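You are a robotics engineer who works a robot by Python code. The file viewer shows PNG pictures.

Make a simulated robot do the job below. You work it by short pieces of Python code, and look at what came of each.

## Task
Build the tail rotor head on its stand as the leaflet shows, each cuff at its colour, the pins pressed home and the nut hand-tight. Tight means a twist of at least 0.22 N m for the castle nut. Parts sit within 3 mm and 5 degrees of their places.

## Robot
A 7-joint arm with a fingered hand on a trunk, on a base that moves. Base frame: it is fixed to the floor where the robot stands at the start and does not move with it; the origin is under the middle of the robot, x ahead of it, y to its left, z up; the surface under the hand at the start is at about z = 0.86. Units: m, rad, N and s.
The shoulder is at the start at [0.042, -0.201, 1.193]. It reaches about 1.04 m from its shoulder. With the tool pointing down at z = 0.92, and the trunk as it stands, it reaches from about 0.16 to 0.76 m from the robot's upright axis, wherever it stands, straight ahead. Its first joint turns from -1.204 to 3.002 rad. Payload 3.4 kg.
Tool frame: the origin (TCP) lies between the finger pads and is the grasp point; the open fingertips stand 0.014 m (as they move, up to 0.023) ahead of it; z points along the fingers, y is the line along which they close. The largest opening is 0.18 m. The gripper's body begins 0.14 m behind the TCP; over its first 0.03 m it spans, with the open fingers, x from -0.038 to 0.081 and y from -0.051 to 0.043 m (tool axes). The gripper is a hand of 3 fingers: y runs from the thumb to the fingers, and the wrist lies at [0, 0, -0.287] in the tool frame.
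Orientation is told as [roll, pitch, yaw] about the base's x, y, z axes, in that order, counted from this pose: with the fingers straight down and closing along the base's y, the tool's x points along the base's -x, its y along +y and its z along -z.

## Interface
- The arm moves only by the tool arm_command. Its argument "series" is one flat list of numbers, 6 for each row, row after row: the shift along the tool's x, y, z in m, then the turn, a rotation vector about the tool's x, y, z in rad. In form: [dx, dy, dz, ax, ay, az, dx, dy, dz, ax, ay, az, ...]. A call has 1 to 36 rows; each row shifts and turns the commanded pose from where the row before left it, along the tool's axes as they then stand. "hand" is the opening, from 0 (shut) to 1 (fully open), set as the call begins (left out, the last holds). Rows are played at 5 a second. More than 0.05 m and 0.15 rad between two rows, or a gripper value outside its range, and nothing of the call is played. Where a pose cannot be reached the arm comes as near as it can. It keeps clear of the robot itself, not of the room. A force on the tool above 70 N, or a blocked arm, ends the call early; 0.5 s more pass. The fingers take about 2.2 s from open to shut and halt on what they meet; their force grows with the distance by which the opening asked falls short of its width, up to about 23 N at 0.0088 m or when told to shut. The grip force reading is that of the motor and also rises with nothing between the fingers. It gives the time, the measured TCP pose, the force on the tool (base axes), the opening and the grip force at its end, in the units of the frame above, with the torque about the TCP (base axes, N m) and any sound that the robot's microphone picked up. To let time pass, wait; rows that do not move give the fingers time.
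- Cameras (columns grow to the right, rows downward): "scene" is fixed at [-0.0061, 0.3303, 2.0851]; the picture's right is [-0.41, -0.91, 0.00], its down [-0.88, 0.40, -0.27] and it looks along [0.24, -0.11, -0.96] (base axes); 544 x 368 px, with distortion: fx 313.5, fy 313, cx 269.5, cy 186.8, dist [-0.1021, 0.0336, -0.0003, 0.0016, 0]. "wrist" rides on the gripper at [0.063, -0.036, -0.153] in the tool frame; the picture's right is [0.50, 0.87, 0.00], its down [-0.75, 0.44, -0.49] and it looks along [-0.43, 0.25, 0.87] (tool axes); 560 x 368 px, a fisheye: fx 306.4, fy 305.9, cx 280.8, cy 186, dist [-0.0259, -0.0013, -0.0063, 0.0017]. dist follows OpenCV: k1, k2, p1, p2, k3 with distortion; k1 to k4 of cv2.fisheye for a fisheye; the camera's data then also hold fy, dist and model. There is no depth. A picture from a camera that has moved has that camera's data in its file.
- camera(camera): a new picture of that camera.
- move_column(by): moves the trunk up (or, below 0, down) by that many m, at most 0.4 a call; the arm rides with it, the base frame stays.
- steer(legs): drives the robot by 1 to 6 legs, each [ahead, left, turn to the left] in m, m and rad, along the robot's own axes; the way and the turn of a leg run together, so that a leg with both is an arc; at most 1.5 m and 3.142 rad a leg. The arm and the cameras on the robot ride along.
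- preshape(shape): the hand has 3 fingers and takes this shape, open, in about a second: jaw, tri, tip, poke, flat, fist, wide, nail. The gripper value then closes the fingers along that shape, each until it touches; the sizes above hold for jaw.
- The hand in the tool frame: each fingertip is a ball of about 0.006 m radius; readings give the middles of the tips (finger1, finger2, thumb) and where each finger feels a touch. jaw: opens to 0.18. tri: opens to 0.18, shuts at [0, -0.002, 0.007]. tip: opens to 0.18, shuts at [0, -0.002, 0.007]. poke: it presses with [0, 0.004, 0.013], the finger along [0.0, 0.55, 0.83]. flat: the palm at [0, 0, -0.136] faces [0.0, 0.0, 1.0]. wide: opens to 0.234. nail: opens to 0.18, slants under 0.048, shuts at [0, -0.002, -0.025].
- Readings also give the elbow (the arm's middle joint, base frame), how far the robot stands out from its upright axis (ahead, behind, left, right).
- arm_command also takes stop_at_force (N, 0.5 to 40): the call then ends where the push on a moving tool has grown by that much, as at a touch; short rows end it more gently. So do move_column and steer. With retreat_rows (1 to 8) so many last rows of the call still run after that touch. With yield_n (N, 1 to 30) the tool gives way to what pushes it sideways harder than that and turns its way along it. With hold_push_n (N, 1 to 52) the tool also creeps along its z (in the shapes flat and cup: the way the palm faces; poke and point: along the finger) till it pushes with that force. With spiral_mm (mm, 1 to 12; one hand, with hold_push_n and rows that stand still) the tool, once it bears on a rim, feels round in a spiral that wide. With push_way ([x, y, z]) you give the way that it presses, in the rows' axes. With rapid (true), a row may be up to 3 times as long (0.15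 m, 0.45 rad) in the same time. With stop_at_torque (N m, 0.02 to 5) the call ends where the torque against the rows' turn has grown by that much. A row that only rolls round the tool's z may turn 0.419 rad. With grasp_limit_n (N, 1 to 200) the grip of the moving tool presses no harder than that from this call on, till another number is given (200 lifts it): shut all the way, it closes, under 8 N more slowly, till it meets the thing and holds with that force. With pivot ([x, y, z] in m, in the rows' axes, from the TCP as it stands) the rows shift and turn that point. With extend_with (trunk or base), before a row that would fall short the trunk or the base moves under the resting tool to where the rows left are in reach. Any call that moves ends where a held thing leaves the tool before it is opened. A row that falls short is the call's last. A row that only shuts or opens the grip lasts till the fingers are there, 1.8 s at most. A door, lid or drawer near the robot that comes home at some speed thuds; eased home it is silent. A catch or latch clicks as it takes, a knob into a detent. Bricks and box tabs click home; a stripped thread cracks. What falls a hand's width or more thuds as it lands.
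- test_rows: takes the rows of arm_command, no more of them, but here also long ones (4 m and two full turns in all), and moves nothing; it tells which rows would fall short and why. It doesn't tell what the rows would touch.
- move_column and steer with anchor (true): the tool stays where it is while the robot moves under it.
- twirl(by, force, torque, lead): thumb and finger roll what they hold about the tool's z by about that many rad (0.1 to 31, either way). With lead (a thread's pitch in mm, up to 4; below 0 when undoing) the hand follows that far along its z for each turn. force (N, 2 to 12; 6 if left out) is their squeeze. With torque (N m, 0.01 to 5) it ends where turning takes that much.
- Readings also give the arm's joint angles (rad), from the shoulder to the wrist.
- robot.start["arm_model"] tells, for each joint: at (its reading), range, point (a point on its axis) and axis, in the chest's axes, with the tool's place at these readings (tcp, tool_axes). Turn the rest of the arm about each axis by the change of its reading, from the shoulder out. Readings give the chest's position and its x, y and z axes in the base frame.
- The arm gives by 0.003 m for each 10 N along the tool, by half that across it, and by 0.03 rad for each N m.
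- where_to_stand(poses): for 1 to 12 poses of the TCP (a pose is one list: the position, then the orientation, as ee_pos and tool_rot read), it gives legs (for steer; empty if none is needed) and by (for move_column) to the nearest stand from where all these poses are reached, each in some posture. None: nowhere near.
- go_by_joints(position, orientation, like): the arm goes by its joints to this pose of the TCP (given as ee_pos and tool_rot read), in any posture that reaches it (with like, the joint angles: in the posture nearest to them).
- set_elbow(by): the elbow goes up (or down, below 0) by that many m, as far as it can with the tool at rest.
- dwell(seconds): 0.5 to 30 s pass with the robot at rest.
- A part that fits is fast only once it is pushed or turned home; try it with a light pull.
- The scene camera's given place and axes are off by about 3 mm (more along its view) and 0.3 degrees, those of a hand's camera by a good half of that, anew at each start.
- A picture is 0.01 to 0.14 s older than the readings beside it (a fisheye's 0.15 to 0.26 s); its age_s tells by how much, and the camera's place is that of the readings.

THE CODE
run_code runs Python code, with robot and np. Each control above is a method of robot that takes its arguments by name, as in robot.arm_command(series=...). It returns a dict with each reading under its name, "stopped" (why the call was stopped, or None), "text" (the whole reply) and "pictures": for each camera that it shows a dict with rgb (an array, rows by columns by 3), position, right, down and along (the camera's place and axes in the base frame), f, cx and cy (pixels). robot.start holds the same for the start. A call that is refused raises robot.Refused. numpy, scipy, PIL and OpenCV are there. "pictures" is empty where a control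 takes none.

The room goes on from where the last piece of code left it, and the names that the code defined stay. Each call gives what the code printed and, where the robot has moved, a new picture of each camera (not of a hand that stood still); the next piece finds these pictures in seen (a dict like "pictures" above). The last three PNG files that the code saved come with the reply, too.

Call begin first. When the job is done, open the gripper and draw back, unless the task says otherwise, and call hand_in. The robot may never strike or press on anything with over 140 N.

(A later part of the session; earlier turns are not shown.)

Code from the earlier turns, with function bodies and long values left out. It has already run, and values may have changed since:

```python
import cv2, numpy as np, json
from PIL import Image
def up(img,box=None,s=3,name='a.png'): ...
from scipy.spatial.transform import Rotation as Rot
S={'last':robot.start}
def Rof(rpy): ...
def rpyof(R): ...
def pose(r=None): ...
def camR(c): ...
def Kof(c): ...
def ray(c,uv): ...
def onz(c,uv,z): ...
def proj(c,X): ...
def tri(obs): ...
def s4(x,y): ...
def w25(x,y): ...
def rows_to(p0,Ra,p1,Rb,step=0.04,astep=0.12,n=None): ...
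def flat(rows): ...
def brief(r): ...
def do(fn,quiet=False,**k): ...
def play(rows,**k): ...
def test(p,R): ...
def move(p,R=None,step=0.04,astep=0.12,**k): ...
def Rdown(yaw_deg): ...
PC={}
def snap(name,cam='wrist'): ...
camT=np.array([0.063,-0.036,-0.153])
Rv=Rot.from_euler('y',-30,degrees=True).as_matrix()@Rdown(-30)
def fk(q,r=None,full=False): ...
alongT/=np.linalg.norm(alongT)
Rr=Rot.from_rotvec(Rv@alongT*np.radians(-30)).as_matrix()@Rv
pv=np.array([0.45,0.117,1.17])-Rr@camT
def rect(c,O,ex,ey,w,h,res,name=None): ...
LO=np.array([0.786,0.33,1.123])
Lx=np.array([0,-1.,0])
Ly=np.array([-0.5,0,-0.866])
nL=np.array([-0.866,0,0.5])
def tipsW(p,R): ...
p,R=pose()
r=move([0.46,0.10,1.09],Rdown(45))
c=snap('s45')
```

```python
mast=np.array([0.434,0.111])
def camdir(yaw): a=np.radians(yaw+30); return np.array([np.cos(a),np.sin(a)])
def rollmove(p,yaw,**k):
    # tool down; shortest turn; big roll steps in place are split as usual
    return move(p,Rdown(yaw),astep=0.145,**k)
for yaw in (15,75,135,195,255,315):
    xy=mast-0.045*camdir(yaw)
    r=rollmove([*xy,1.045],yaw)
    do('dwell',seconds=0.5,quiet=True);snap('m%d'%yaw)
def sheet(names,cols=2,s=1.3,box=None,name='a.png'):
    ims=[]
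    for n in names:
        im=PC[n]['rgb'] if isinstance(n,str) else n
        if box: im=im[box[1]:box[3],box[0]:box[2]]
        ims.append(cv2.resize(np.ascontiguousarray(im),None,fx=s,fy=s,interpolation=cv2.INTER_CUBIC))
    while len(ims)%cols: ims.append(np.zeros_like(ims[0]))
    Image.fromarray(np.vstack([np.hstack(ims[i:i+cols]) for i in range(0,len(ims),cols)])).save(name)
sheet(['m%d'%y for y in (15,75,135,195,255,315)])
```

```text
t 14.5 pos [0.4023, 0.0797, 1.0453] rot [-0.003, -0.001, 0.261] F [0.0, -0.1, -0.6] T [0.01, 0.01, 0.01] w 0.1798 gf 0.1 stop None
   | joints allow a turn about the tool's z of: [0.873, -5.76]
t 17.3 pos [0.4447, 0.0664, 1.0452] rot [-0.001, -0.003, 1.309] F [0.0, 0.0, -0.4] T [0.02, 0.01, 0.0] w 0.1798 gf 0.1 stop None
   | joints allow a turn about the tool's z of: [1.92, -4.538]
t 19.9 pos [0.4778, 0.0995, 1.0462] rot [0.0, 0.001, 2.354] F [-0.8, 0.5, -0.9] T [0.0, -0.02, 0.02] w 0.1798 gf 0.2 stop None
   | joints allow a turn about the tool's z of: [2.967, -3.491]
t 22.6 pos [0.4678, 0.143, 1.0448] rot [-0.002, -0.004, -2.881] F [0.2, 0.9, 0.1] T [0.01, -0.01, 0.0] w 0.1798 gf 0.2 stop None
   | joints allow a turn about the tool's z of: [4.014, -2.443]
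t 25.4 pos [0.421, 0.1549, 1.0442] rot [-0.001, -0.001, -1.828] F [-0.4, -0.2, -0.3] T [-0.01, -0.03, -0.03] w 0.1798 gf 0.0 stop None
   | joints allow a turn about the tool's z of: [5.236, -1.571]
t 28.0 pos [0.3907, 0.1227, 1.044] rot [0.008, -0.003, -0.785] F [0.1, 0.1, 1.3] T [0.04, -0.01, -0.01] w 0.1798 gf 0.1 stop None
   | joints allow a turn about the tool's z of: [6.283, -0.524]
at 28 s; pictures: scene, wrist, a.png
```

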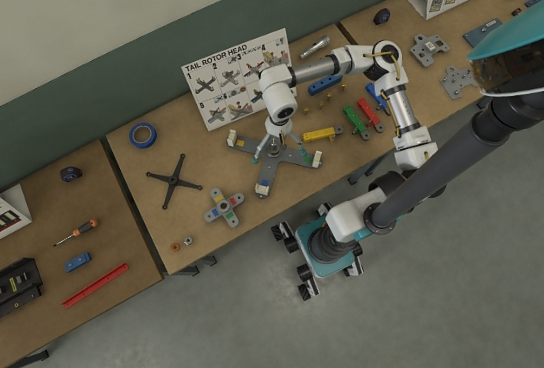

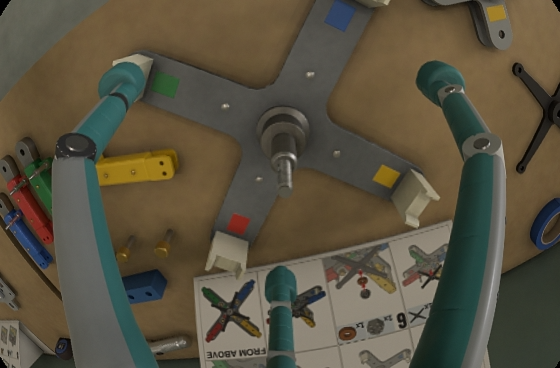

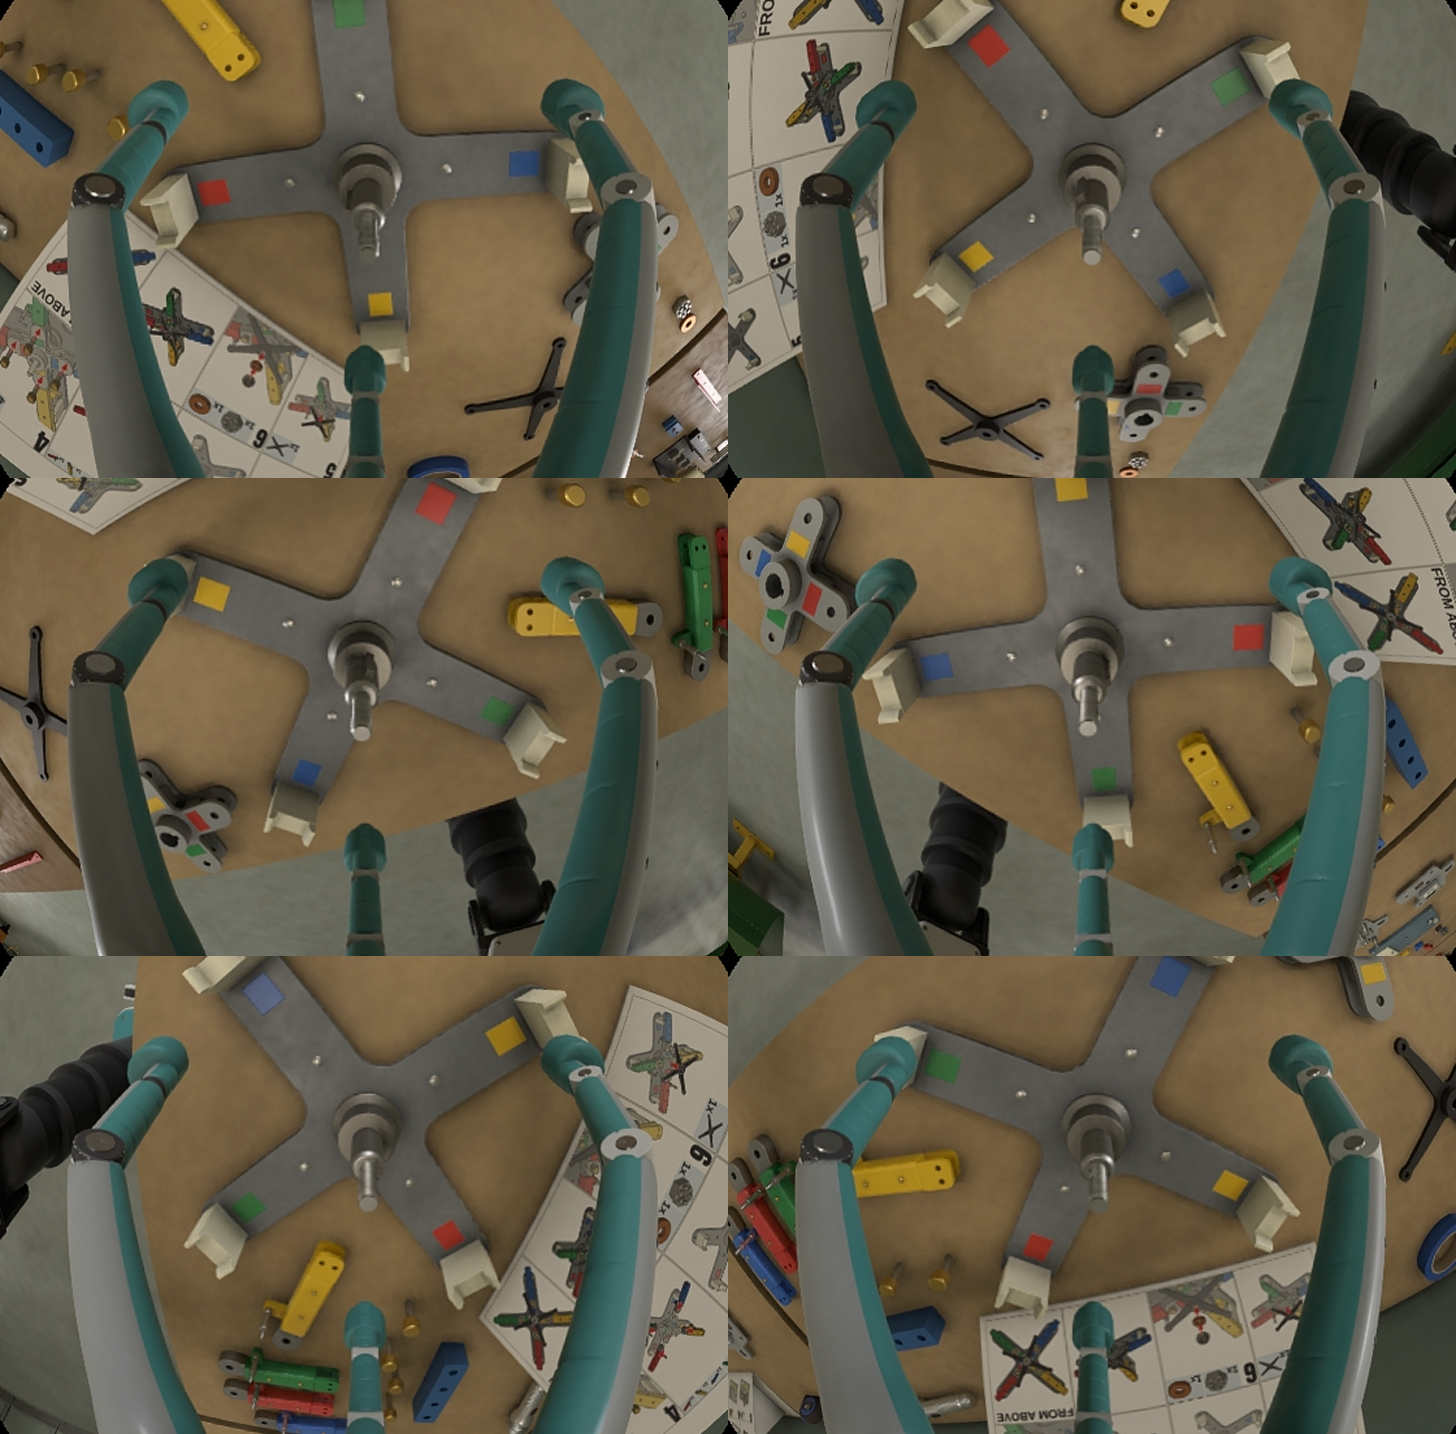

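```python
for n in ['s45','m15','m75','m135','m195','m255','m315']:
    c=PC[n];p,R=c['pose']
    print(n,R.T@(c['position']-p),(camR(c)@R).ravel())
def topview(c,cx,cy,z,w,h,res,name=None):
    # picture: up = +x, right = -y
    return rect(c,np.array([cx+h/2,cy+w/2,z]),[0,-1,0],[-1,0,0],w,h,res,name)
def tv2w(u,v,cx,cy,z,w,h,res): return np.array([cx+h/2-v*res,cy+w/2-u*res,z])
patch0={'r':(0.5463,0.0191),'g':(0.3427,-0.0002),'y':(0.5254,0.2238),'b':(0.322,0.203)}
def colmask(im,k):
    hsv=cv2.cvtColor(im,cv2.COLOR_RGB2HSV).astype(int);H,Sa,V=hsv[...,0],hsv[...,1],hsv[...,2]
    f=im.astype(float);r,g,b=f[...,0],f[...,1],f[...,2]
    return {'r':r-g,'g':g-r,'y':(r+g)/2-b,'b':b-r}[k]
obs=[];tiles=[]
for n in ['s45','m15','m75','m135','m195','m255','m315']:
    row=[]
    for k,xy in patch0.items():
        a=(xy[0],xy[1],0.867,0.05,0.05,0.00025)
        im=topview(PC[n],*a);m=colmask(im,k)
        lo=np.percentile(m,40);hi=np.percentile(m,92)
        mk=(m>(lo+hi)/2).astype(np.uint8)
        nl,lab,st,ce=cv2.connectedComponentsWithStats(mk)
        im=im.copy()
        if nl>1 and lab[100,100]>0:
            i=lab[100,100];area=st[i,4]*0.25**2
            X=tv2w(*ce[i],*a);uv=proj(PC[n],X)
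            print(n,k,X,round(area),uv)
            cv2.circle(im,tuple(int(x) for x in ce[i]),2,(255,255,255),-1)
            obs.append((n,k,uv,area))
        row.append(im)
    tiles.append(np.vstack(row))
Image.fromarray(np.hstack(tiles)).save('a.png')
```

```text
s45 [ 0.0633 -0.0372 -0.1521] [ 0.5005  0.8657 -0.0023 -0.7537  0.4345 -0.4932 -0.4258  0.2486  0.87  ]
m15 [ 0.0633 -0.0381 -0.1537] [ 0.4986  0.8668 -0.0012 -0.7542  0.4331 -0.4936 -0.4273  0.247   0.8697]
m75 [ 0.0627 -0.0383 -0.1524] [ 0.499   0.8665  0.0006 -0.7537  0.4344 -0.4929 -0.4275  0.2456  0.8701]
m135 [ 0.0636 -0.0376 -0.1513] [ 0.5016  0.8652  0.0007 -0.7523  0.4366 -0.4934 -0.4271  0.2469  0.8698]
m195 [ 0.0619 -0.0366 -0.1526] [ 0.5015  0.8652 -0.0003 -0.7527  0.436  -0.4933 -0.4266  0.2476  0.8699]
m255 [ 0.0611 -0.0355 -0.1522] [ 0.4997  0.8662 -0.0016 -0.7549  0.4345 -0.4915 -0.4249  0.2467  0.8709]
m315 [ 0.061  -0.0348 -0.1527] [ 0.4995  0.8662  0.0003 -0.7554  0.4357 -0.4894 -0.4242  0.2443  0.8721]
s45 r [0.5465 0.021  0.867 ] 704 [196.0286  48.1794]
s45 y [0.5257 0.2243 0.867 ] 689 [259.0264 184.3156]
s45 b [0.3224 0.2037 0.867 ] 706 [397.7947 138.4071]
m15 r [0.5468 0.0194 0.867 ] 708 [164.1458 147.7271]
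m15 g [0.3444 0.0013 0.867 ] 560 [267.993    9.8117]
m15 y [0.5259 0.2238 0.867 ] 693 [292.2482 233.6337]
m15 b [0.3214 0.2038 0.867 ] 714 [402.8707 125.6658]
m75 r [0.5483 0.0207 0.867 ] 711 [200.1127  34.9533]
m75 g [0.3444 0.0006 0.867 ] 699 [386.0975  66.3608]
m75 y [0.5279 0.2246 0.867 ] 690 [190.3233 197.0386]
m75 b [0.3242 0.2039 0.867 ] 702 [342.9342 217.7691]
m135 r [0.5476 0.0229 0.867 ] 709 [334.9978  19.2167]
m135 g [0.3446 0.0027 0.867 ] 701 [382.0148 179.3521]
m135 y [0.5268 0.227  0.867 ] 707 [162.2873  88.8976]
m135 b [0.3236 0.2061 0.867 ] 699 [235.2238 226.4662]
m195 r [0.5459 0.0242 0.867 ] 712 [399.8748 122.1619]
m195 g [0.3422 0.0038 0.867 ] 707 [288.8992 231.1594]
m195 y [0.5214 0.2242 0.867 ] 455 [263.4606   7.9205]
m195 b [0.3206 0.2076 0.867 ] 716 [159.9793 144.9479]
m255 r [0.5448 0.0229 0.867 ] 704 [344.5412 214.5032]
m255 g [0.3417 0.0022 0.867 ] 683 [190.6319 192.8812]
m255 y [0.5246 0.2262 0.867 ] 700 [388.704   61.2501]
m255 b [0.3207 0.2057 0.867 ] 740 [202.0581  28.5399]
m315 r [0.5446 0.0225 0.867 ] 696 [237.8251 223.6547]
m315 g [0.3416 0.0017 0.867 ] 700 [164.9477  84.2957]
m315 y [0.524  0.2262 0.867 ] 694 [386.0075 176.0046]
m315 b [0.3209 0.206  0.867 ] 716 [339.8821  14.8247]
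at 28 s; pictures: a.png
```

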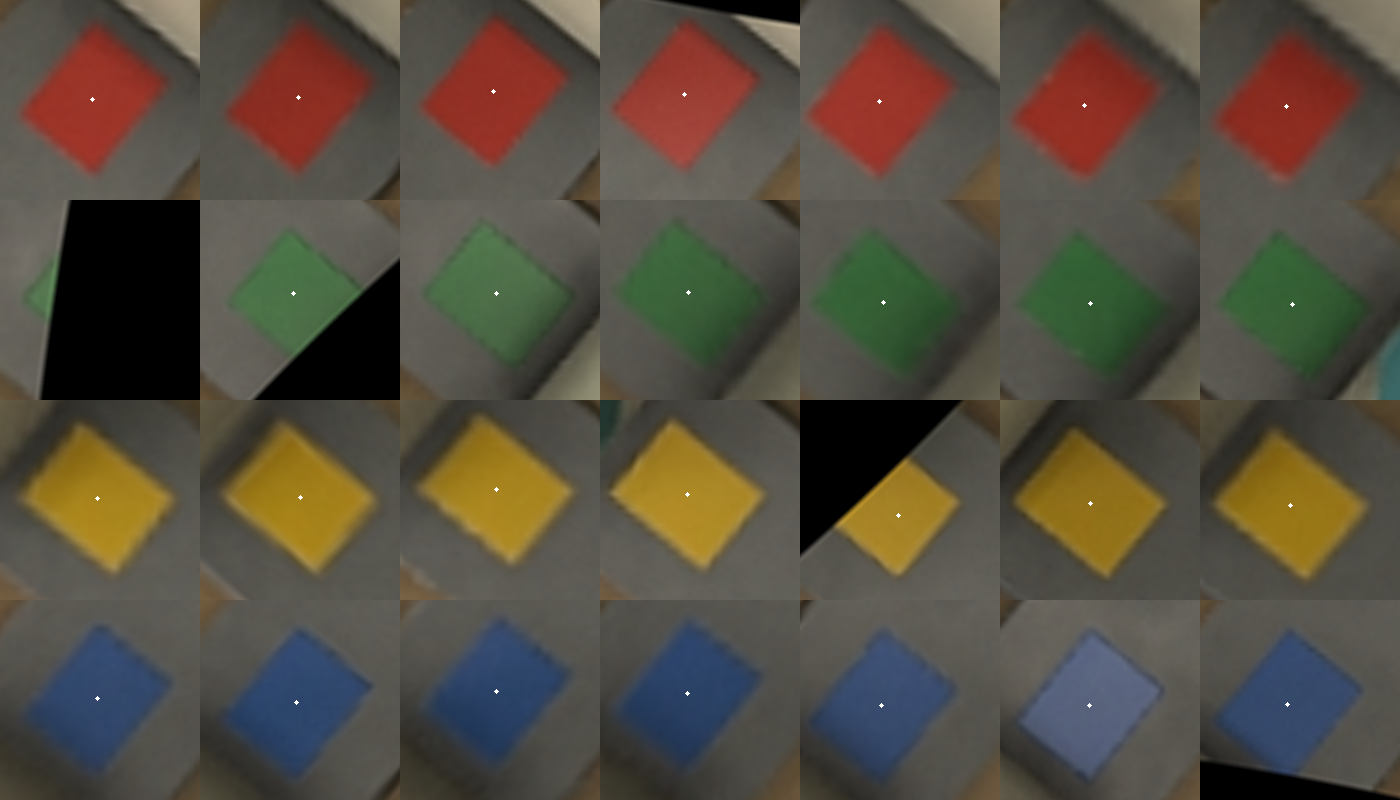

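```python
from scipy.optimize import least_squares
good=[o for o in obs if o[3]>675 and o[3]<745 and not(o[0]=='m315' and o[1]=='b')]
def corr(c,x):
    d=dict(c);Rc=camR(c)
    d['position']=np.array(c['position'])+Rc.T@x[:3]
    Rn=Rot.from_rotvec(x[3:6]).as_matrix()@Rc
    d['right'],d['down'],d['along']=Rn
    return d
keys='rgyb'
def res(x):
    out=[]
    for n,k,uv,a in good:
        i=keys.index(k);out+=list(proj(corr(PC[n],x),x[6+3*i:9+3*i])-uv)
    return np.r_[out,x[:3]/0.002*0.2,x[3:6]/0.003*0.2]
x0=np.r_[np.zeros(6),np.ravel([[*patch0[k],0.867] for k in keys])]
s=least_squares(res,x0,x_scale=0.001);print(s.x[:6],s.x[6:].reshape(4,3));print(s.fun[:-6].reshape(-1,2).T.round(2))
print(np.sqrt(np.diag(np.linalg.inv(s.jac.T@s.jac)))*0.2)
```

```text
[-0.0002  0.0018 -0.0004  0.002  -0.0048  0.0052] [[0.5462 0.0234 0.8704]
 [0.3443 0.0021 0.8709]
 [0.5243 0.2257 0.8709]
 [0.3221 0.2039 0.8711]]
[[-0.25 -0.31 -0.03  0.74  0.28 -0.37  0.3  -0.08  0.43  0.41 -0.01 -0.1  -0.04  0.04  0.42  0.5   0.76  0.01 -0.16 -0.   -0.28 -0.76 -0.64 -0.83]
 [-0.31  0.02 -0.03  0.19  0.05  0.13  0.46  0.39  0.48  0.42 -0.28  0.07 -0.33  0.2  -0.06 -0.29 -0.24 -0.25 -0.37 -0.44 -0.42  0.21  0.1   0.35]]
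[0.0006 0.0011 0.0018 0.0012 0.0018 0.002  0.0004 0.0004 0.0022 0.0004 0.0004 0.0022 0.0004 0.0004 0.0022 0.0004 0.0004 0.0023]
at 28 s; pictures: none, as the robot has not moved
```

```python
names=['s45','m15','m75','m135','m195','m255','m315']
ct=np.mean([PC[n]['pose'][1].T@(PC[n]['position']-PC[n]['pose'][0]) for n in names],0)
cR=Rot.from_matrix([camR(PC[n])@PC[n]['pose'][1] for n in names]).mean().as_matrix()
print(ct,cR)
def fromread(c):
    d=dict(c);p,R=c['pose'];d['position']=p+R@ct;d['right'],d['down'],d['along']=cR@R.T;return d
def res2(x):
    out=[]
    for n,k,uv,a in good:
        i=keys.index(k);out+=list(proj(corr(fromread(PC[n]),x),x[6+3*i:9+3*i])-uv)
    return np.r_[out,x[:3]/0.002*0.2,x[3:6]/0.003*0.2]
s2=least_squares(res2,x0,x_scale=0.001);print(s2.x[:6],s2.x[6:].reshape(4,3));print(s2.fun[:-6].reshape(-1,2).T.round(2))
for i in range(4):
    r=do('dwell',seconds=0.5,quiet=True);cc=robot.camera(camera='wrist');c=cc['pictures']['wrist']
    print(r['ee_pos'],r['tool_rot'],c['position'],c['along'],r['robot x, y, heading'],r['chest position'])
print(cc['text'],cc.keys())
```

```text
[ 0.0624 -0.0369 -0.1524] [[ 0.5001  0.866  -0.0006]
 [-0.7539  0.435  -0.4924]
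 [-0.4262  0.2467  0.8703]]
[-0.0005 -0.002  -0.0006  0.0036 -0.0028 -0.0065] [[0.5471 0.0202 0.861 ]
 [0.3394 0.0006 0.861 ]
 [0.5271 0.2279 0.8607]
 [0.3195 0.2083 0.8607]]
[[ 0.    0.2   0.39  0.35  0.54  0.42 -0.27 -0.21 -0.18 -0.42 -0.42 -0.32 -0.03 -0.08 -0.11  0.1   0.31  0.01 -0.17  0.02  0.37  0.02 -0.14 -0.34]
 [-0.22  0.24  0.22 -0.41 -0.28 -0.34  0.18  0.21  0.3   0.07 -0.5  -0.58 -0.43 -0.44  0.67  0.61  0.59  0.01  0.01  0.25 -0.12  0.17 -0.19 -0.02]]
[0.3908, 0.1226, 1.0439] [0.007, -0.002, -0.787] [0.3219 0.1407 1.1961] [ 0.4789 -0.1247 -0.869 ] [-0.0047, -0.0011, -0.001] [0.0265, -0.0019, 1.1921]
[0.3908, 0.1226, 1.0439] [0.007, -0.002, -0.787] [0.3219 0.1407 1.1961] [ 0.479  -0.1247 -0.869 ] [-0.0047, -0.0011, -0.001] [0.0265, -0.0019, 1.1921]
[0.3908, 0.1226, 1.0439] [0.007, -0.002, -0.787] [0.3219 0.1407 1.1961] [ 0.4789 -0.1247 -0.869 ] [-0.0047, -0.0011, -0.001] [0.0265, -0.0019, 1.1921]
[0.3908, 0.1226, 1.0439] [0.007, -0.002, -0.787] [0.3219 0.1407 1.1961] [ 0.4789 -0.1247 -0.869 ] [-0.0047, -0.0011, -0.001] [0.0265, -0.0019, 1.1921]
taken dict_keys(['stopped', 'text', 'taken', 'pictures'])
at 31 s; pictures: scene, wrist
```

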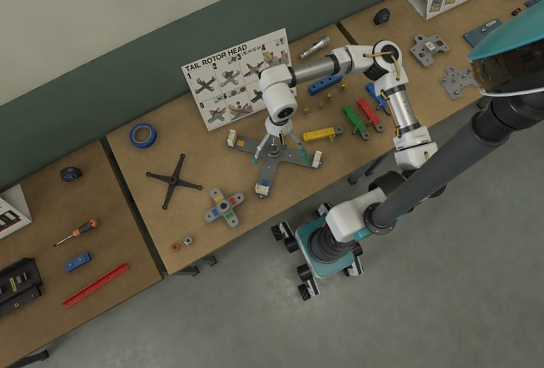

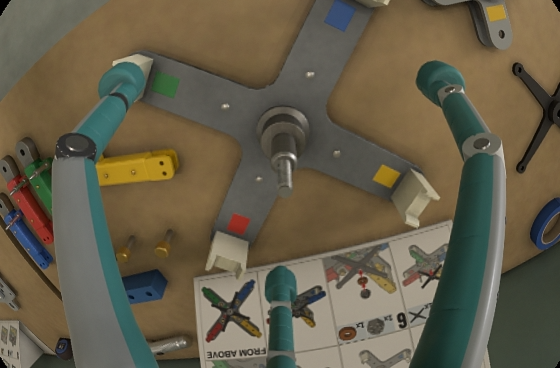

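```python
views=[('n1',[0.33,0.20,1.10],270),('n2',[0.47,0.24,1.10],270),('n3',[0.43,0.10,1.15],225),('n4',[0.53,0.20,1.07],180),('n5',[0.50,0.0,1.07],135),('n6',[0.36,0.05,1.13],135),('n7',[0.44,-0.05,1.05],75),('n8',[0.32,0.02,1.08],45)]
for n,p,yaw in views:
    r=rollmove(p,yaw,quiet=True);do('dwell',seconds=0.5,quiet=True);c=snap(n);c['q']=S['last']['joint angles'];p,R=c['pose']
    print(n,p,R.T@(c['position']-p),c['q'])
def findpatches(n):
    out=[]
    for k,xy in patch0.items():
        a=(xy[0],xy[1],0.867,0.05,0.05,0.00025)
        im=topview(PC[n],*a);m=colmask(im,k)
        if (im.sum(2)==0)[30:170,30:170].any(): continue
        lo=np.percentile(m,40);hi=np.percentile(m,92)
        mk=(m>(lo+hi)/2).astype(np.uint8)
        nl,lab,st,ce=cv2.connectedComponentsWithStats(mk)
        if nl>1 and lab[100,100]>0:
            i=lab[100,100];area=st[i,4]*0.25**2
            X=tv2w(*ce[i],*a);uv=proj(PC[n],X)
            if 670<area<745 and hi-lo>20: out.append((n,k,uv,area))
    return out
for n,_,_ in views: good+=findpatches(n)
print(len(good))
for f in (res,res2):
    s=least_squares(f,x0,x_scale=0.001);print(s.x[:6],s.x[6:].reshape(4,3));print(s.fun[:-6].reshape(-1,2).T.round(1),s.fun.std())
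sheet([v[0] for v in views],s=1.1)
```

```text
n1 [0.3296 0.2001 1.1022] [ 0.0616 -0.0359 -0.1545] [2.079, -0.058, -1.484, 1.55, -1.14, 1.642, -1.501]
n2 [0.47   0.2413 1.0989] [ 0.0604 -0.0362 -0.1521] [2.021, -0.176, -1.555, 1.049, -1.229, 1.71, -1.89]
n3 [0.43   0.0984 1.1484] [ 0.0613 -0.0356 -0.1529] [2.143, 0.211, -1.569, 1.503, -1.087, 1.7, -1.028]
n4 [0.5312 0.201  1.0716] [ 0.0633 -0.0344 -0.1534] [2.047, -0.105, -1.754, 1.009, -1.121, 1.599, -0.487]
n5 [ 0.501  -0.0006  1.0678] [ 0.0633 -0.0352 -0.1526] [2.159, 0.415, -1.859, 1.581, -1.101, 1.511, 0.291]
n6 [0.3596 0.0515 1.1304] [ 0.0632 -0.0353 -0.1536] [2.323, 0.349, -1.726, 1.819, -0.935, 1.515, 0.62]
n7 [ 0.4392 -0.051   1.0513] [ 0.0636 -0.0382 -0.1516] [2.339, 0.553, -2.056, 1.873, -1.037, 1.347, 1.375]
n8 [0.3209 0.0214 1.0796] [ 0.064  -0.0375 -0.1536] [2.531, 0.382, -2.009, 2.056, -0.831, 1.227, 2.133]
52
[-0.0003  0.0026 -0.003   0.0007 -0.0041 -0.0003] [[0.5467 0.0218 0.8703]
 [0.3428 0.0013 0.8704]
 [0.5257 0.2259 0.8707]
 [0.3216 0.2051 0.8706]]
[[-0.7 -0.7 -0.4  0.6  0.2 -0.5  0.4  0.   0.4  0.5  0.3  0.1  0.2  0.2  0.5  0.6  0.9 -0.1 -0.3 -0.2 -0.2 -0.9 -0.9 -1.1  0.5  0.8  0.1  0.4  0.
  -0.3 -0.  -0.3  0.5  0.6  0.4 -0.6 -0.4 -0.4 -0.3 -0.8 -0.8 -0.6  0.  -0.1  0.1  0.5  0.2  0.3  0.1  0.4  0.5  0.2]
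 [-0.2  0.2  0.   0.2  0.  -0.1  0.3  0.2  0.5  0.3 -0.2 -0.  -0.4  0.2  0.1 -0.1 -0.1 -0.  -0.1 -0.2 -0.3  0.4  0.1  0.4 -0.4 -0.4 -0.1 -0.1 -0.
  -0.  -0.2 -0.4  0.3  0.1  0.2 -0.2 -0.1 -0.1  0.1  0.1  0.   0.1 -0.1 -0.2  0.1 -0.  -0.   0.3  0.1 -0.3 -0.  -0.1]] 0.3664997878020342
[-0.0008 -0.0007  0.0016  0.0034 -0.0051 -0.0005] [[0.5458 0.0228 0.8658]
 [0.3422 0.0024 0.8662]
 [0.5248 0.2267 0.8655]
 [0.3212 0.2059 0.8657]]
[[ 0.7  0.7  0.7  0.4  0.5  0.4 -0.5 -0.6 -0.3 -0.6 -0.7 -0.6 -0.3 -0.3 -0.2 -0.   0.2  0.1  0.   0.1  0.5  0.1  0.1 -0.2  0.1  0.  -0.1  0.2 -0.1
  -0.4 -0.3 -0.4  0.3  0.2  0.2  0.5  0.7  0.6  0.8 -0.6 -0.8 -0.6  0.2 -0.5 -0.1  0.1 -0.3  0.  -0.6 -0.2  0.5  0.4]
 [-0.5 -0.2 -0.1 -0.3 -0.1 -0.1  0.4  0.5  0.4  0.3 -0.5 -0.5 -0.4 -0.4  0.6  0.5  0.5 -0.  -0.   0.1 -0.1  0.2  0.1  0.1  0.2  0.3  0.1  0.1  0.
   0.3 -0.1  0.   0.2 -0.  -0.3 -0.2 -0.2 -0.1  0.1  0.8  0.7  0.5  0.7  0.2  0.8 -0.6 -0.5 -0.5 -0.8 -0.6 -0.8 -0.7]] 0.4088404772025312
at 49 s; pictures: scene, wrist, a.png
```

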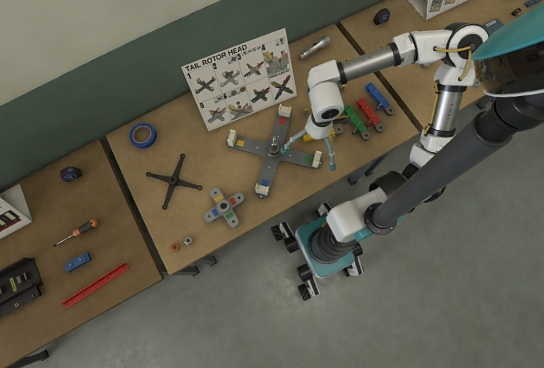

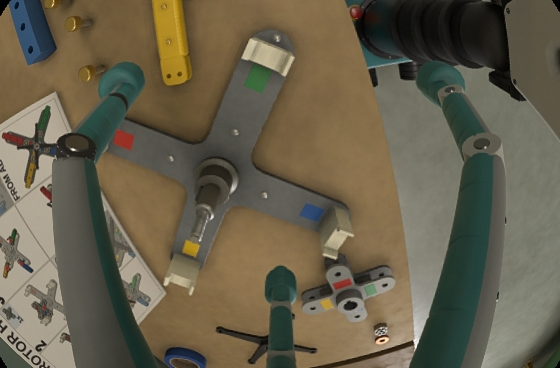

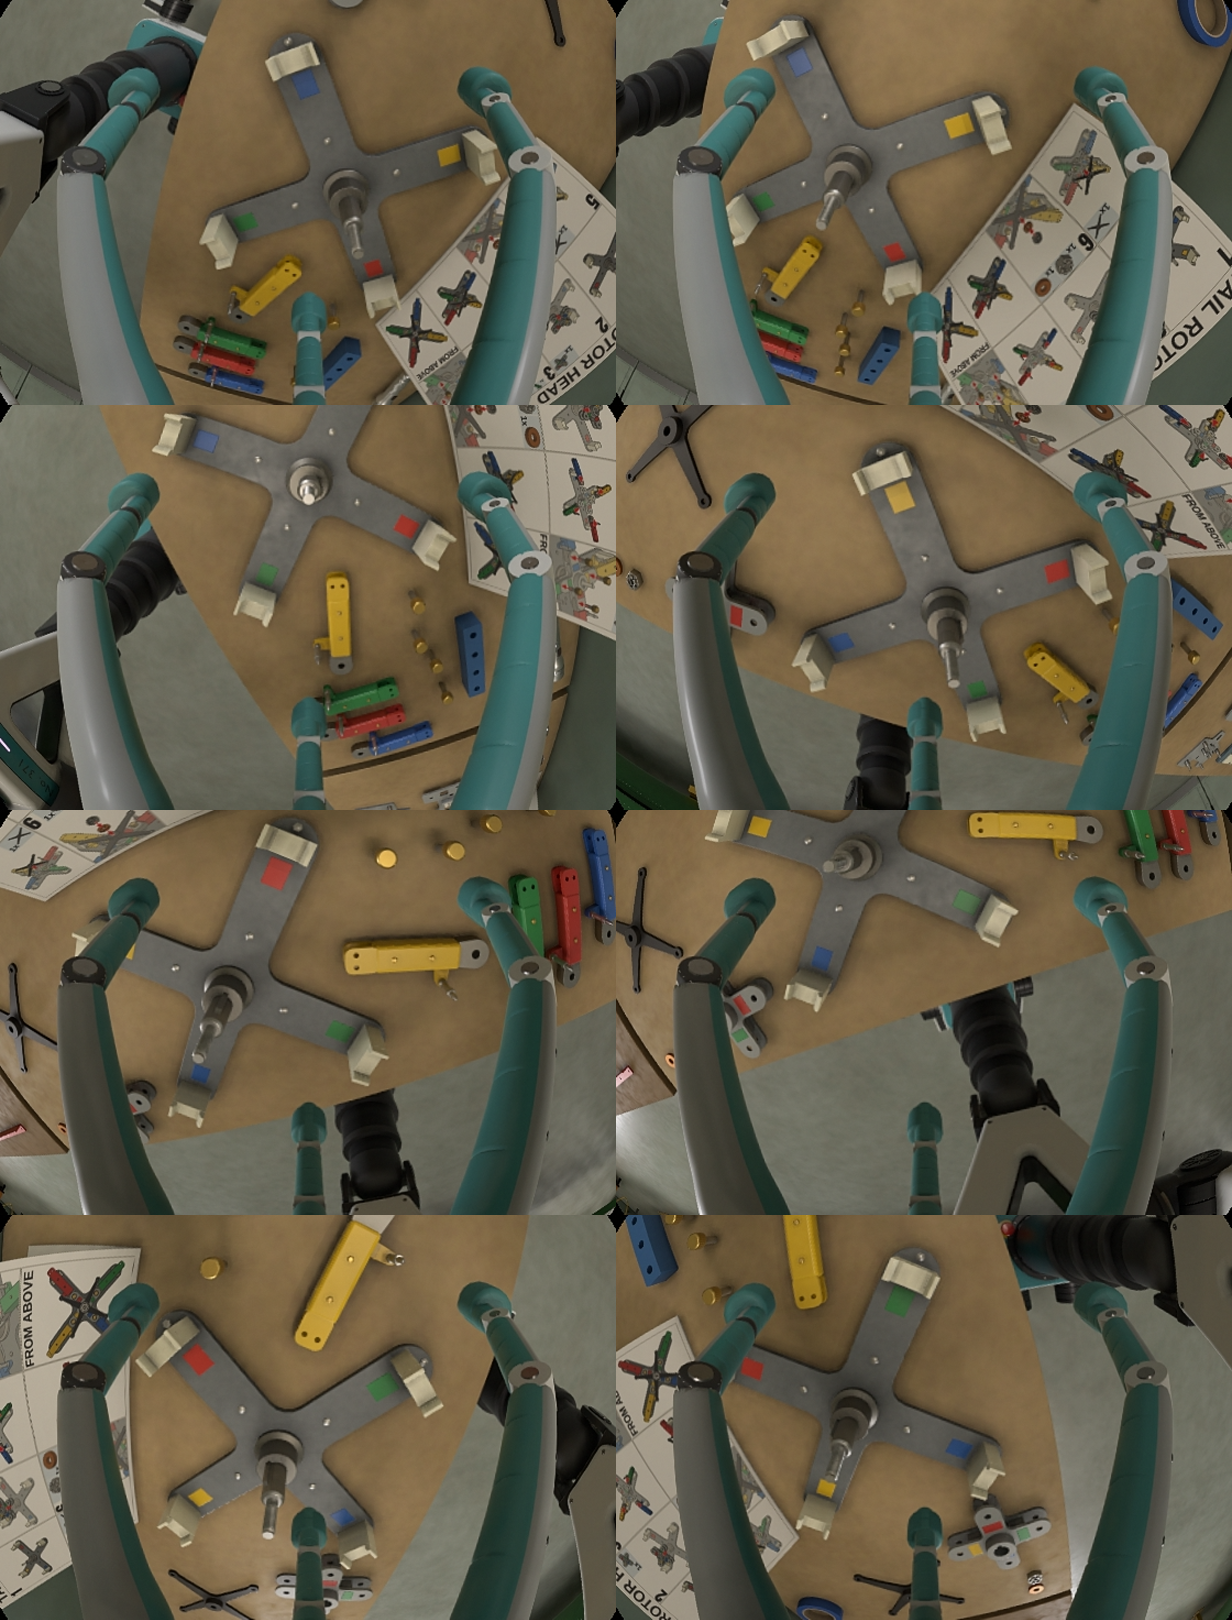

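```python
names=[n for n in PC if n[0] in 'smn']
ct=np.mean([PC[n]['pose'][1].T@(PC[n]['position']-PC[n]['pose'][0]) for n in names],0)
cR=Rot.from_matrix([camR(PC[n])@PC[n]['pose'][1] for n in names]).mean().as_matrix()
print(ct,cR)
def blend(c,w=0.5,wr=0.5):
    e=fromread(c);d=dict(c);d['position']=(1-w)*np.array(c['position'])+w*e['position']
    d['right'],d['down'],d['along']=Rot.from_matrix([camR(c),camR(e)]).mean([1-wr,wr]).as_matrix();return d
for w,wr in [(0,0),(.5,.5),(1,1),(0,1),(1,0),(.5,0),(0,.5)]:
    B={n:blend(PC[n],w,wr) for n in names}
    def res3(x):
        out=[]
        for n,k,uv,a in good:
            i=keys.index(k);out+=list(proj(corr(B[n],x),x[6+3*i:9+3*i])-uv)
        return np.r_[out,x[:3]/0.002*0.3,x[3:6]/0.003*0.3]
    s=least_squares(res3,x0,x_scale=0.001);print(w,wr,s.x[:6],s.x[6:].reshape(4,3).mean(0),s.fun.std())
```

```text
[ 0.0625 -0.0364 -0.1528] [[ 0.5     0.866   0.0002]
 [-0.7538  0.4353 -0.4922]
 [-0.4263  0.246   0.8705]]
0 0 [-0.0002  0.0016 -0.0012  0.0007 -0.0038 -0.0003] [0.4342 0.1135 0.8684] 0.36809078898453884
0.5 0.5 [-0.0006  0.0006 -0.0001  0.0021 -0.0045 -0.0005] [0.4338 0.114  0.8676] 0.2744046918571372
1 1 [-0.001  -0.0003  0.0007  0.0035 -0.0052 -0.0008] [0.4335 0.1145 0.8671] 0.4125293539931017
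0 1 [ 0.0005  0.0016 -0.001   0.0002 -0.0021 -0.0016] [0.4341 0.1133 0.8679] 0.4488415143450256
1 0 [-0.0016 -0.0001  0.      0.004  -0.0069  0.0005] [0.4336 0.1147 0.8681] 0.4746050193837093
0.5 0 [-0.0009  0.0008 -0.0006  0.0023 -0.0053  0.0001] [0.4339 0.1141 0.8683] 0.3216425458356046
0 0.5 [ 0.0001  0.0014 -0.0008  0.0004 -0.0029 -0.001 ] [0.4341 0.1134 0.8679] 0.3708581198789535
at 49 s; pictures: none, as the robot has not moved
```

```python
B={n:blend(PC[n]) for n in names}
s=least_squares(res3,x0,x_scale=0.001);XC=s.x[:6].copy();PAT={k:s.x[6+3*i:9+3*i].copy() for i,k in enumerate(keys)}
print(PAT)
M=np.mean([PAT[k] for k in keys],0);print(M)
for k in keys: d=PAT[k]-M;print(k,np.hypot(*d[:2]),np.degrees(np.arctan2(d[1],d[0])))
def cal(c): return corr(blend(c),XC)
def refine(c,pts,uvs):
    def f(x): return np.r_[(proj(corr(c,x),np.array(pts))-np.array(uvs)).ravel()/0.12,x[:3]/0.0005,x[3:]/0.001]
    return corr(c,least_squares(f,np.zeros(6),x_scale=0.001).x)
C={}
for n in names:
    o=[g for g in good if g[0]==n]
    C[n]=refine(cal(PC[n]),[PAT[g[1]] for g in o],[g[2] for g in o])
_snap=snap
def look(name,wait=0.5):
    if wait: do('dwell',seconds=wait,quiet=True)
    c=_snap(name);C[name]=cal(c);return C[name]
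def grid(im,res,x0,y0,sx=1,sy=-1,step=0.01,fmt=1000):
    im=im.copy();h,w=im.shape[:2]
    xs=x0+sx*np.arange(w)*res;ys=y0+sy*np.arange(h)*res
    for k in range(int(np.ceil(xs.min()/step)),int(np.floor(xs.max()/step))+1):
        u=int(round((k*step-x0)/(sx*res)));cv2.line(im,(u,0),(u,8),(255,255,255),1);cv2.putText(im,'%d'%round(k*step*fmt),(u-12,20),0,0.35,(255,255,0),1)
    for k in range(int(np.ceil(ys.min()/step)),int(np.floor(ys.max()/step))+1):
        v=int(round((k*step-y0)/(sy*res)));cv2.line(im,(0,v),(8,v),(255,255,255),1);cv2.putText(im,'%d'%round(k*step*fmt),(10,v+4),0,0.35,(255,255,0),1)
    return im
def sideview(c,xy,z0,z1,w,res):
    d=np.r_[np.array(xy[:2])-c['position'][:2],0];d/=np.linalg.norm(d);ex=np.array([d[1],-d[0],0])
    im=rect(c,np.array([*xy[:2],z1])-ex*w/2,ex,[0,0,-1],w,z1-z0,res)
    im=grid(im,res,-w/2,z1)
    cv2.putText(im,'from %d'%np.degrees(np.arctan2(-d[1],-d[0])),(50,40),0,0.5,(255,255,255),1)
    return im
def save(ims,name='a.png',cols=None):
    cols=cols or len(ims);ims=list(ims)
    while len(ims)%cols: ims.append(np.zeros_like(ims[0]))
    Image.fromarray(np.vstack([np.hstack(ims[i:i+cols]) for i in range(0,len(ims),cols)])).save(name)
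save([sideview(C[n],M,0.85,1.03,0.07,0.00025) for n in ['n1','n2','n4','n5','n7','n8']])
def crop(c,X,half=40,s=6):
    u,v=np.round(proj(c,X)).astype(int);im=cv2.copyMakeBorder(c['rgb'],200,200,200,200,cv2.BORDER_CONSTANT)[v+200-half:v+200+half,u+200-half:u+200+half]
    return cv2.resize(im,None,fx=s,fy=s,interpolation=cv2.INTER_CUBIC)
save([crop(C[n],[*M[:2],0.95],55,4) for n in ['n1','n2','n4','n5','n7','n8']],'b.png',3)
```

```text
{'r': array([0.5462, 0.0223, 0.8675]), 'g': array([0.3425, 0.0019, 0.8677]), 'y': array([0.5252, 0.2263, 0.8676]), 'b': array([0.3214, 0.2055, 0.8676])}
[0.4338 0.114  0.8676]
r 0.14502494737586188 -39.22174433190729
g 0.14462095894368351 -129.17234973400647
y 0.14478666455326014 50.84953730092993
b 0.14496959056452968 140.84372383526474
at 49 s; pictures: a.png, b.png
```

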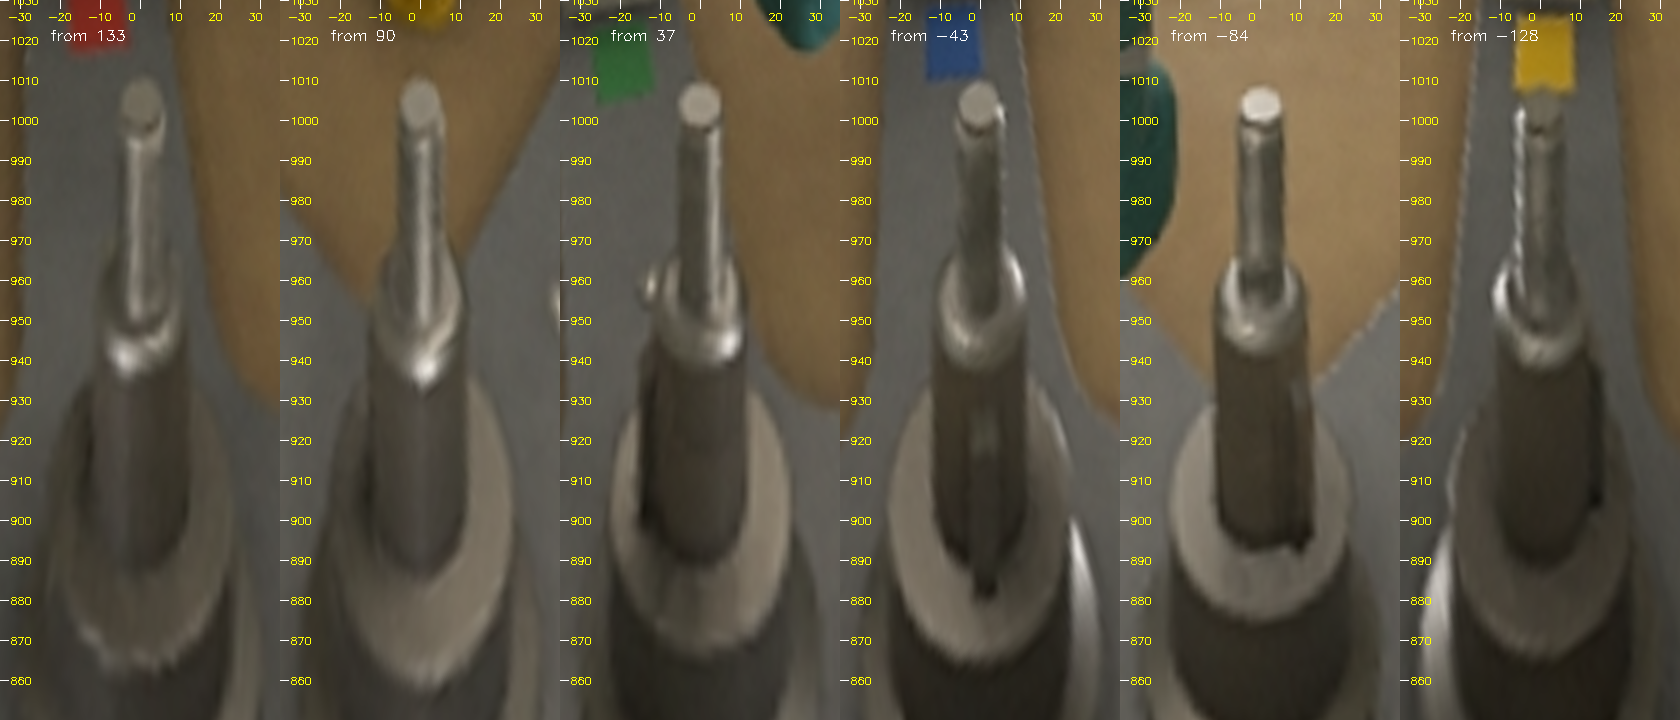

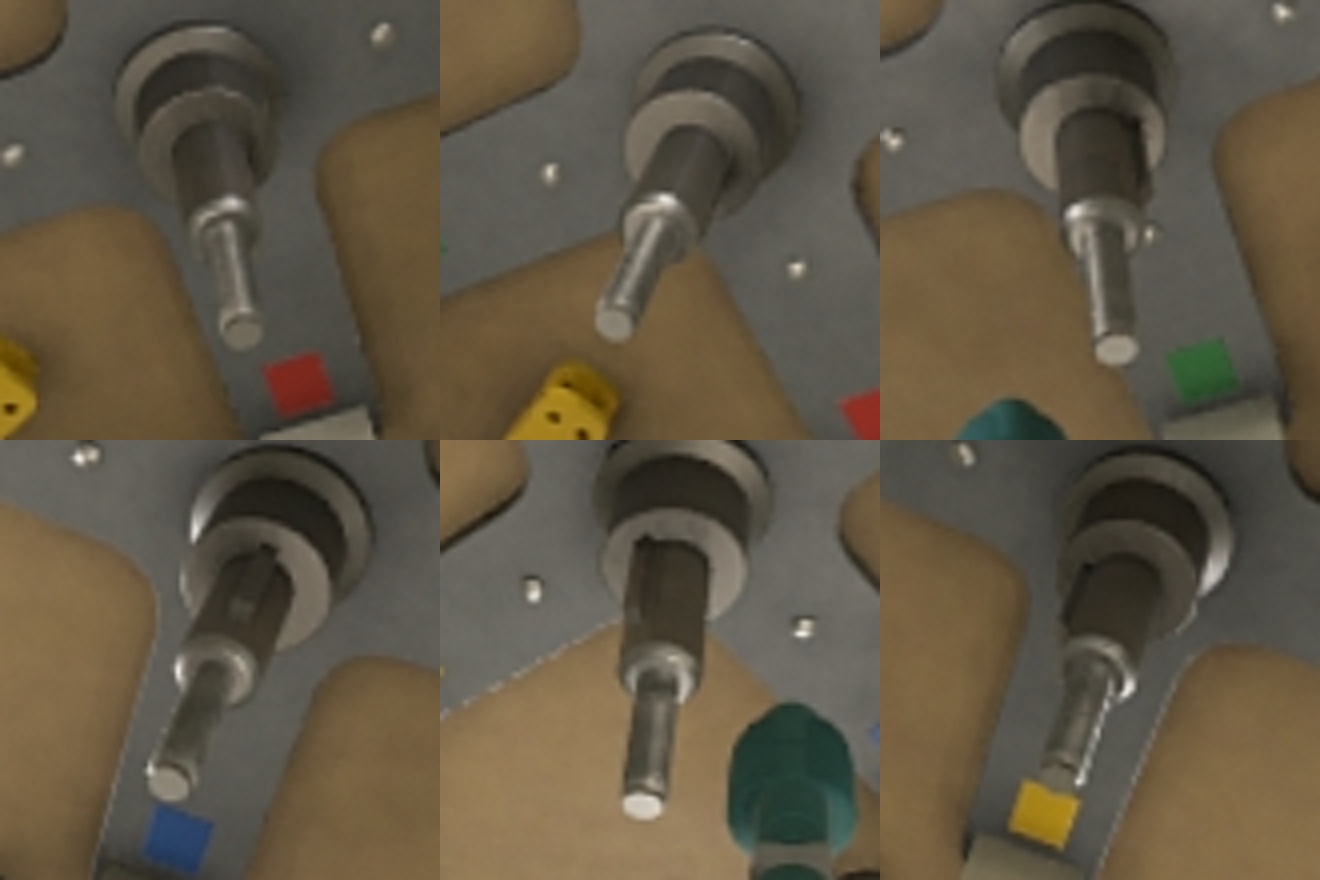

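```python
for n,p in [('hub',[0.293,0.388,0.90]),('hubhigh',[0.293,0.388,1.06]),('spider',[0.495,0.5415,0.87]),('nut',[0.237,0.57,0.87]),('washer',[0.233,0.626,0.87]),('bluecuff',[0.46,-0.41,0.87])]:
    print(n);test(p,Rdown(100))
print(robot.where_to_stand(poses=[[0.495,0.5415,0.87,0,0,1.5],[0.233,0.626,0.87,0,0,1.5],[0.434,0.114,1.06,0,0,1.5]])['text'])
```

```text
hub
would fall short: row 10, 11 (row 10: joint 2 at its end (1 is at the shoulder); short by 0.03 m and 0.07 rad; no clear posture reaches the last pose from here; it does with the base 0.0 m ahead and 0.1 to the left; it does with the tool turned by [0.262, 0.052, 0.0] rad about the base axes; with extend_with the robot looks for a place from which the rows are in reach)
fingertips at the last pose, as now bent (base frame): [[0.261, 0.296, 0.892], [0.232, 0.46, 0.891], [0.388, 0.403, 0.892]]
hubhigh
would fall short: row 9, 10 (row 9: joint 2 at its end (1 is at the shoulder); short by 0.016 m and 0.035 rad; no clear posture reaches the last pose from here; it does with the base 0.071 m ahead and 0.071 to the left; it does with the tool turned by [0.157, 0.209, 0.0] rad about the base axes; with extend_with the robot looks for a place from which the rows are in reach)
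fingertips at the last pose, as now bent (base frame): [[0.26, 0.297, 1.051], [0.231, 0.46, 1.051], [0.387, 0.404, 1.051]]
spider
would fall short: row 10, 11, 12, 13, 14, 15 (row 10: joint 2 at its end (1 is at the shoulder); short by 0.037 m and 0.07 rad; no clear posture reaches the last pose from here; it does with the base 0.0 m ahead and 0.2 to the left and the trunk moved by -0.15; with extend_with the robot looks for a place from which the rows are in reach)
fingertips at the last pose, as now bent (base frame): [[0.463, 0.45, 0.862], [0.434, 0.613, 0.861], [0.59, 0.556, 0.862]]
nut
would fall short: row 9, 10, 11, 12, 13, 14, 15 (row 9: joint 2 at its end (1 is at the shoulder); short by 0.03 m and 0.052 rad; no clear posture reaches the last pose from here; it does with the base 0.0 m ahead and 0.3 to the left; with extend_with the robot looks for a place from which the rows are in reach)
fingertips at the last pose, as now bent (base frame): [[0.205, 0.478, 0.861], [0.176, 0.642, 0.86], [0.332, 0.585, 0.861]]
washer
would fall short: row 9, 10, 11, 12, 13, 14, 15, 16, 17 (row 9: joint 2 at its end (1 is at the shoulder); short by 0.019 m and 0.035 rad; no clear posture reaches the last pose from here; it does with the base 0.0 m ahead and 0.3 to the left and the trunk moved by 0.15; with extend_with the robot looks for a place from which the rows are in reach)
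fingertips at the last pose, as now bent (base frame): [[0.201, 0.534, 0.861], [0.172, 0.698, 0.86], [0.328, 0.641, 0.861]]
bluecuff
every row is in reach
fingertips at the last pose, as now bent (base frame): [[0.427, -0.502, 0.865], [0.398, -0.338, 0.864], [0.554, -0.395, 0.865]]
legs: [[0.0, 0.375, 0.0]]
by: 0.0
at 49 s; pictures: scene, wrist
```

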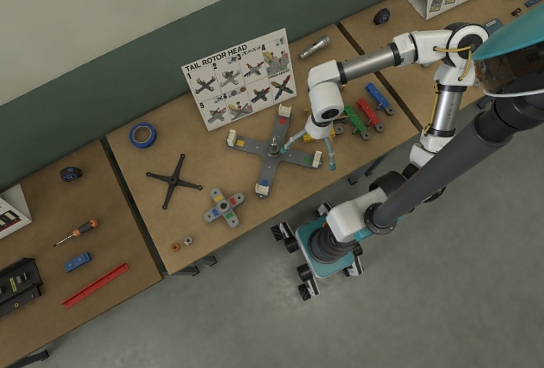

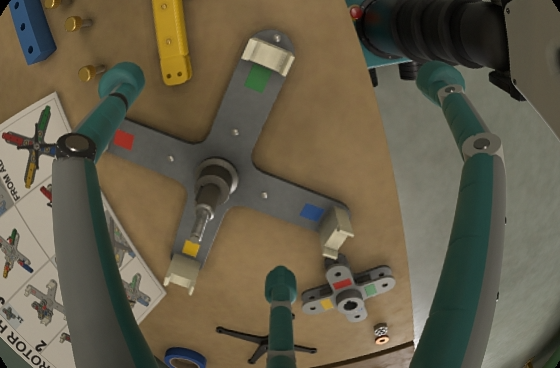

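```python
c=robot.camera(camera='scene')['pictures']['scene']
def tv(c,cx,cy,z,w,h,res,step=0.01):
    im=topview(c,cx,cy,z,w,h,res);return grid(im,res,cy+w/2,cx+h/2,-1,-1,step)
Image.fromarray(tv(c,0.1,0.2,0.05,2.0,1.3,0.0015,0.1)).save('a.png')
Image.fromarray(tv(c,0.35,0.1,0.86,1.5,1.2,0.0011,0.1)).save('b.png')
print(S['last']['stands out'])
```

```text
[0.433, 0.255, 0.237, 0.396]
at 49 s; pictures: a.png, b.png
```

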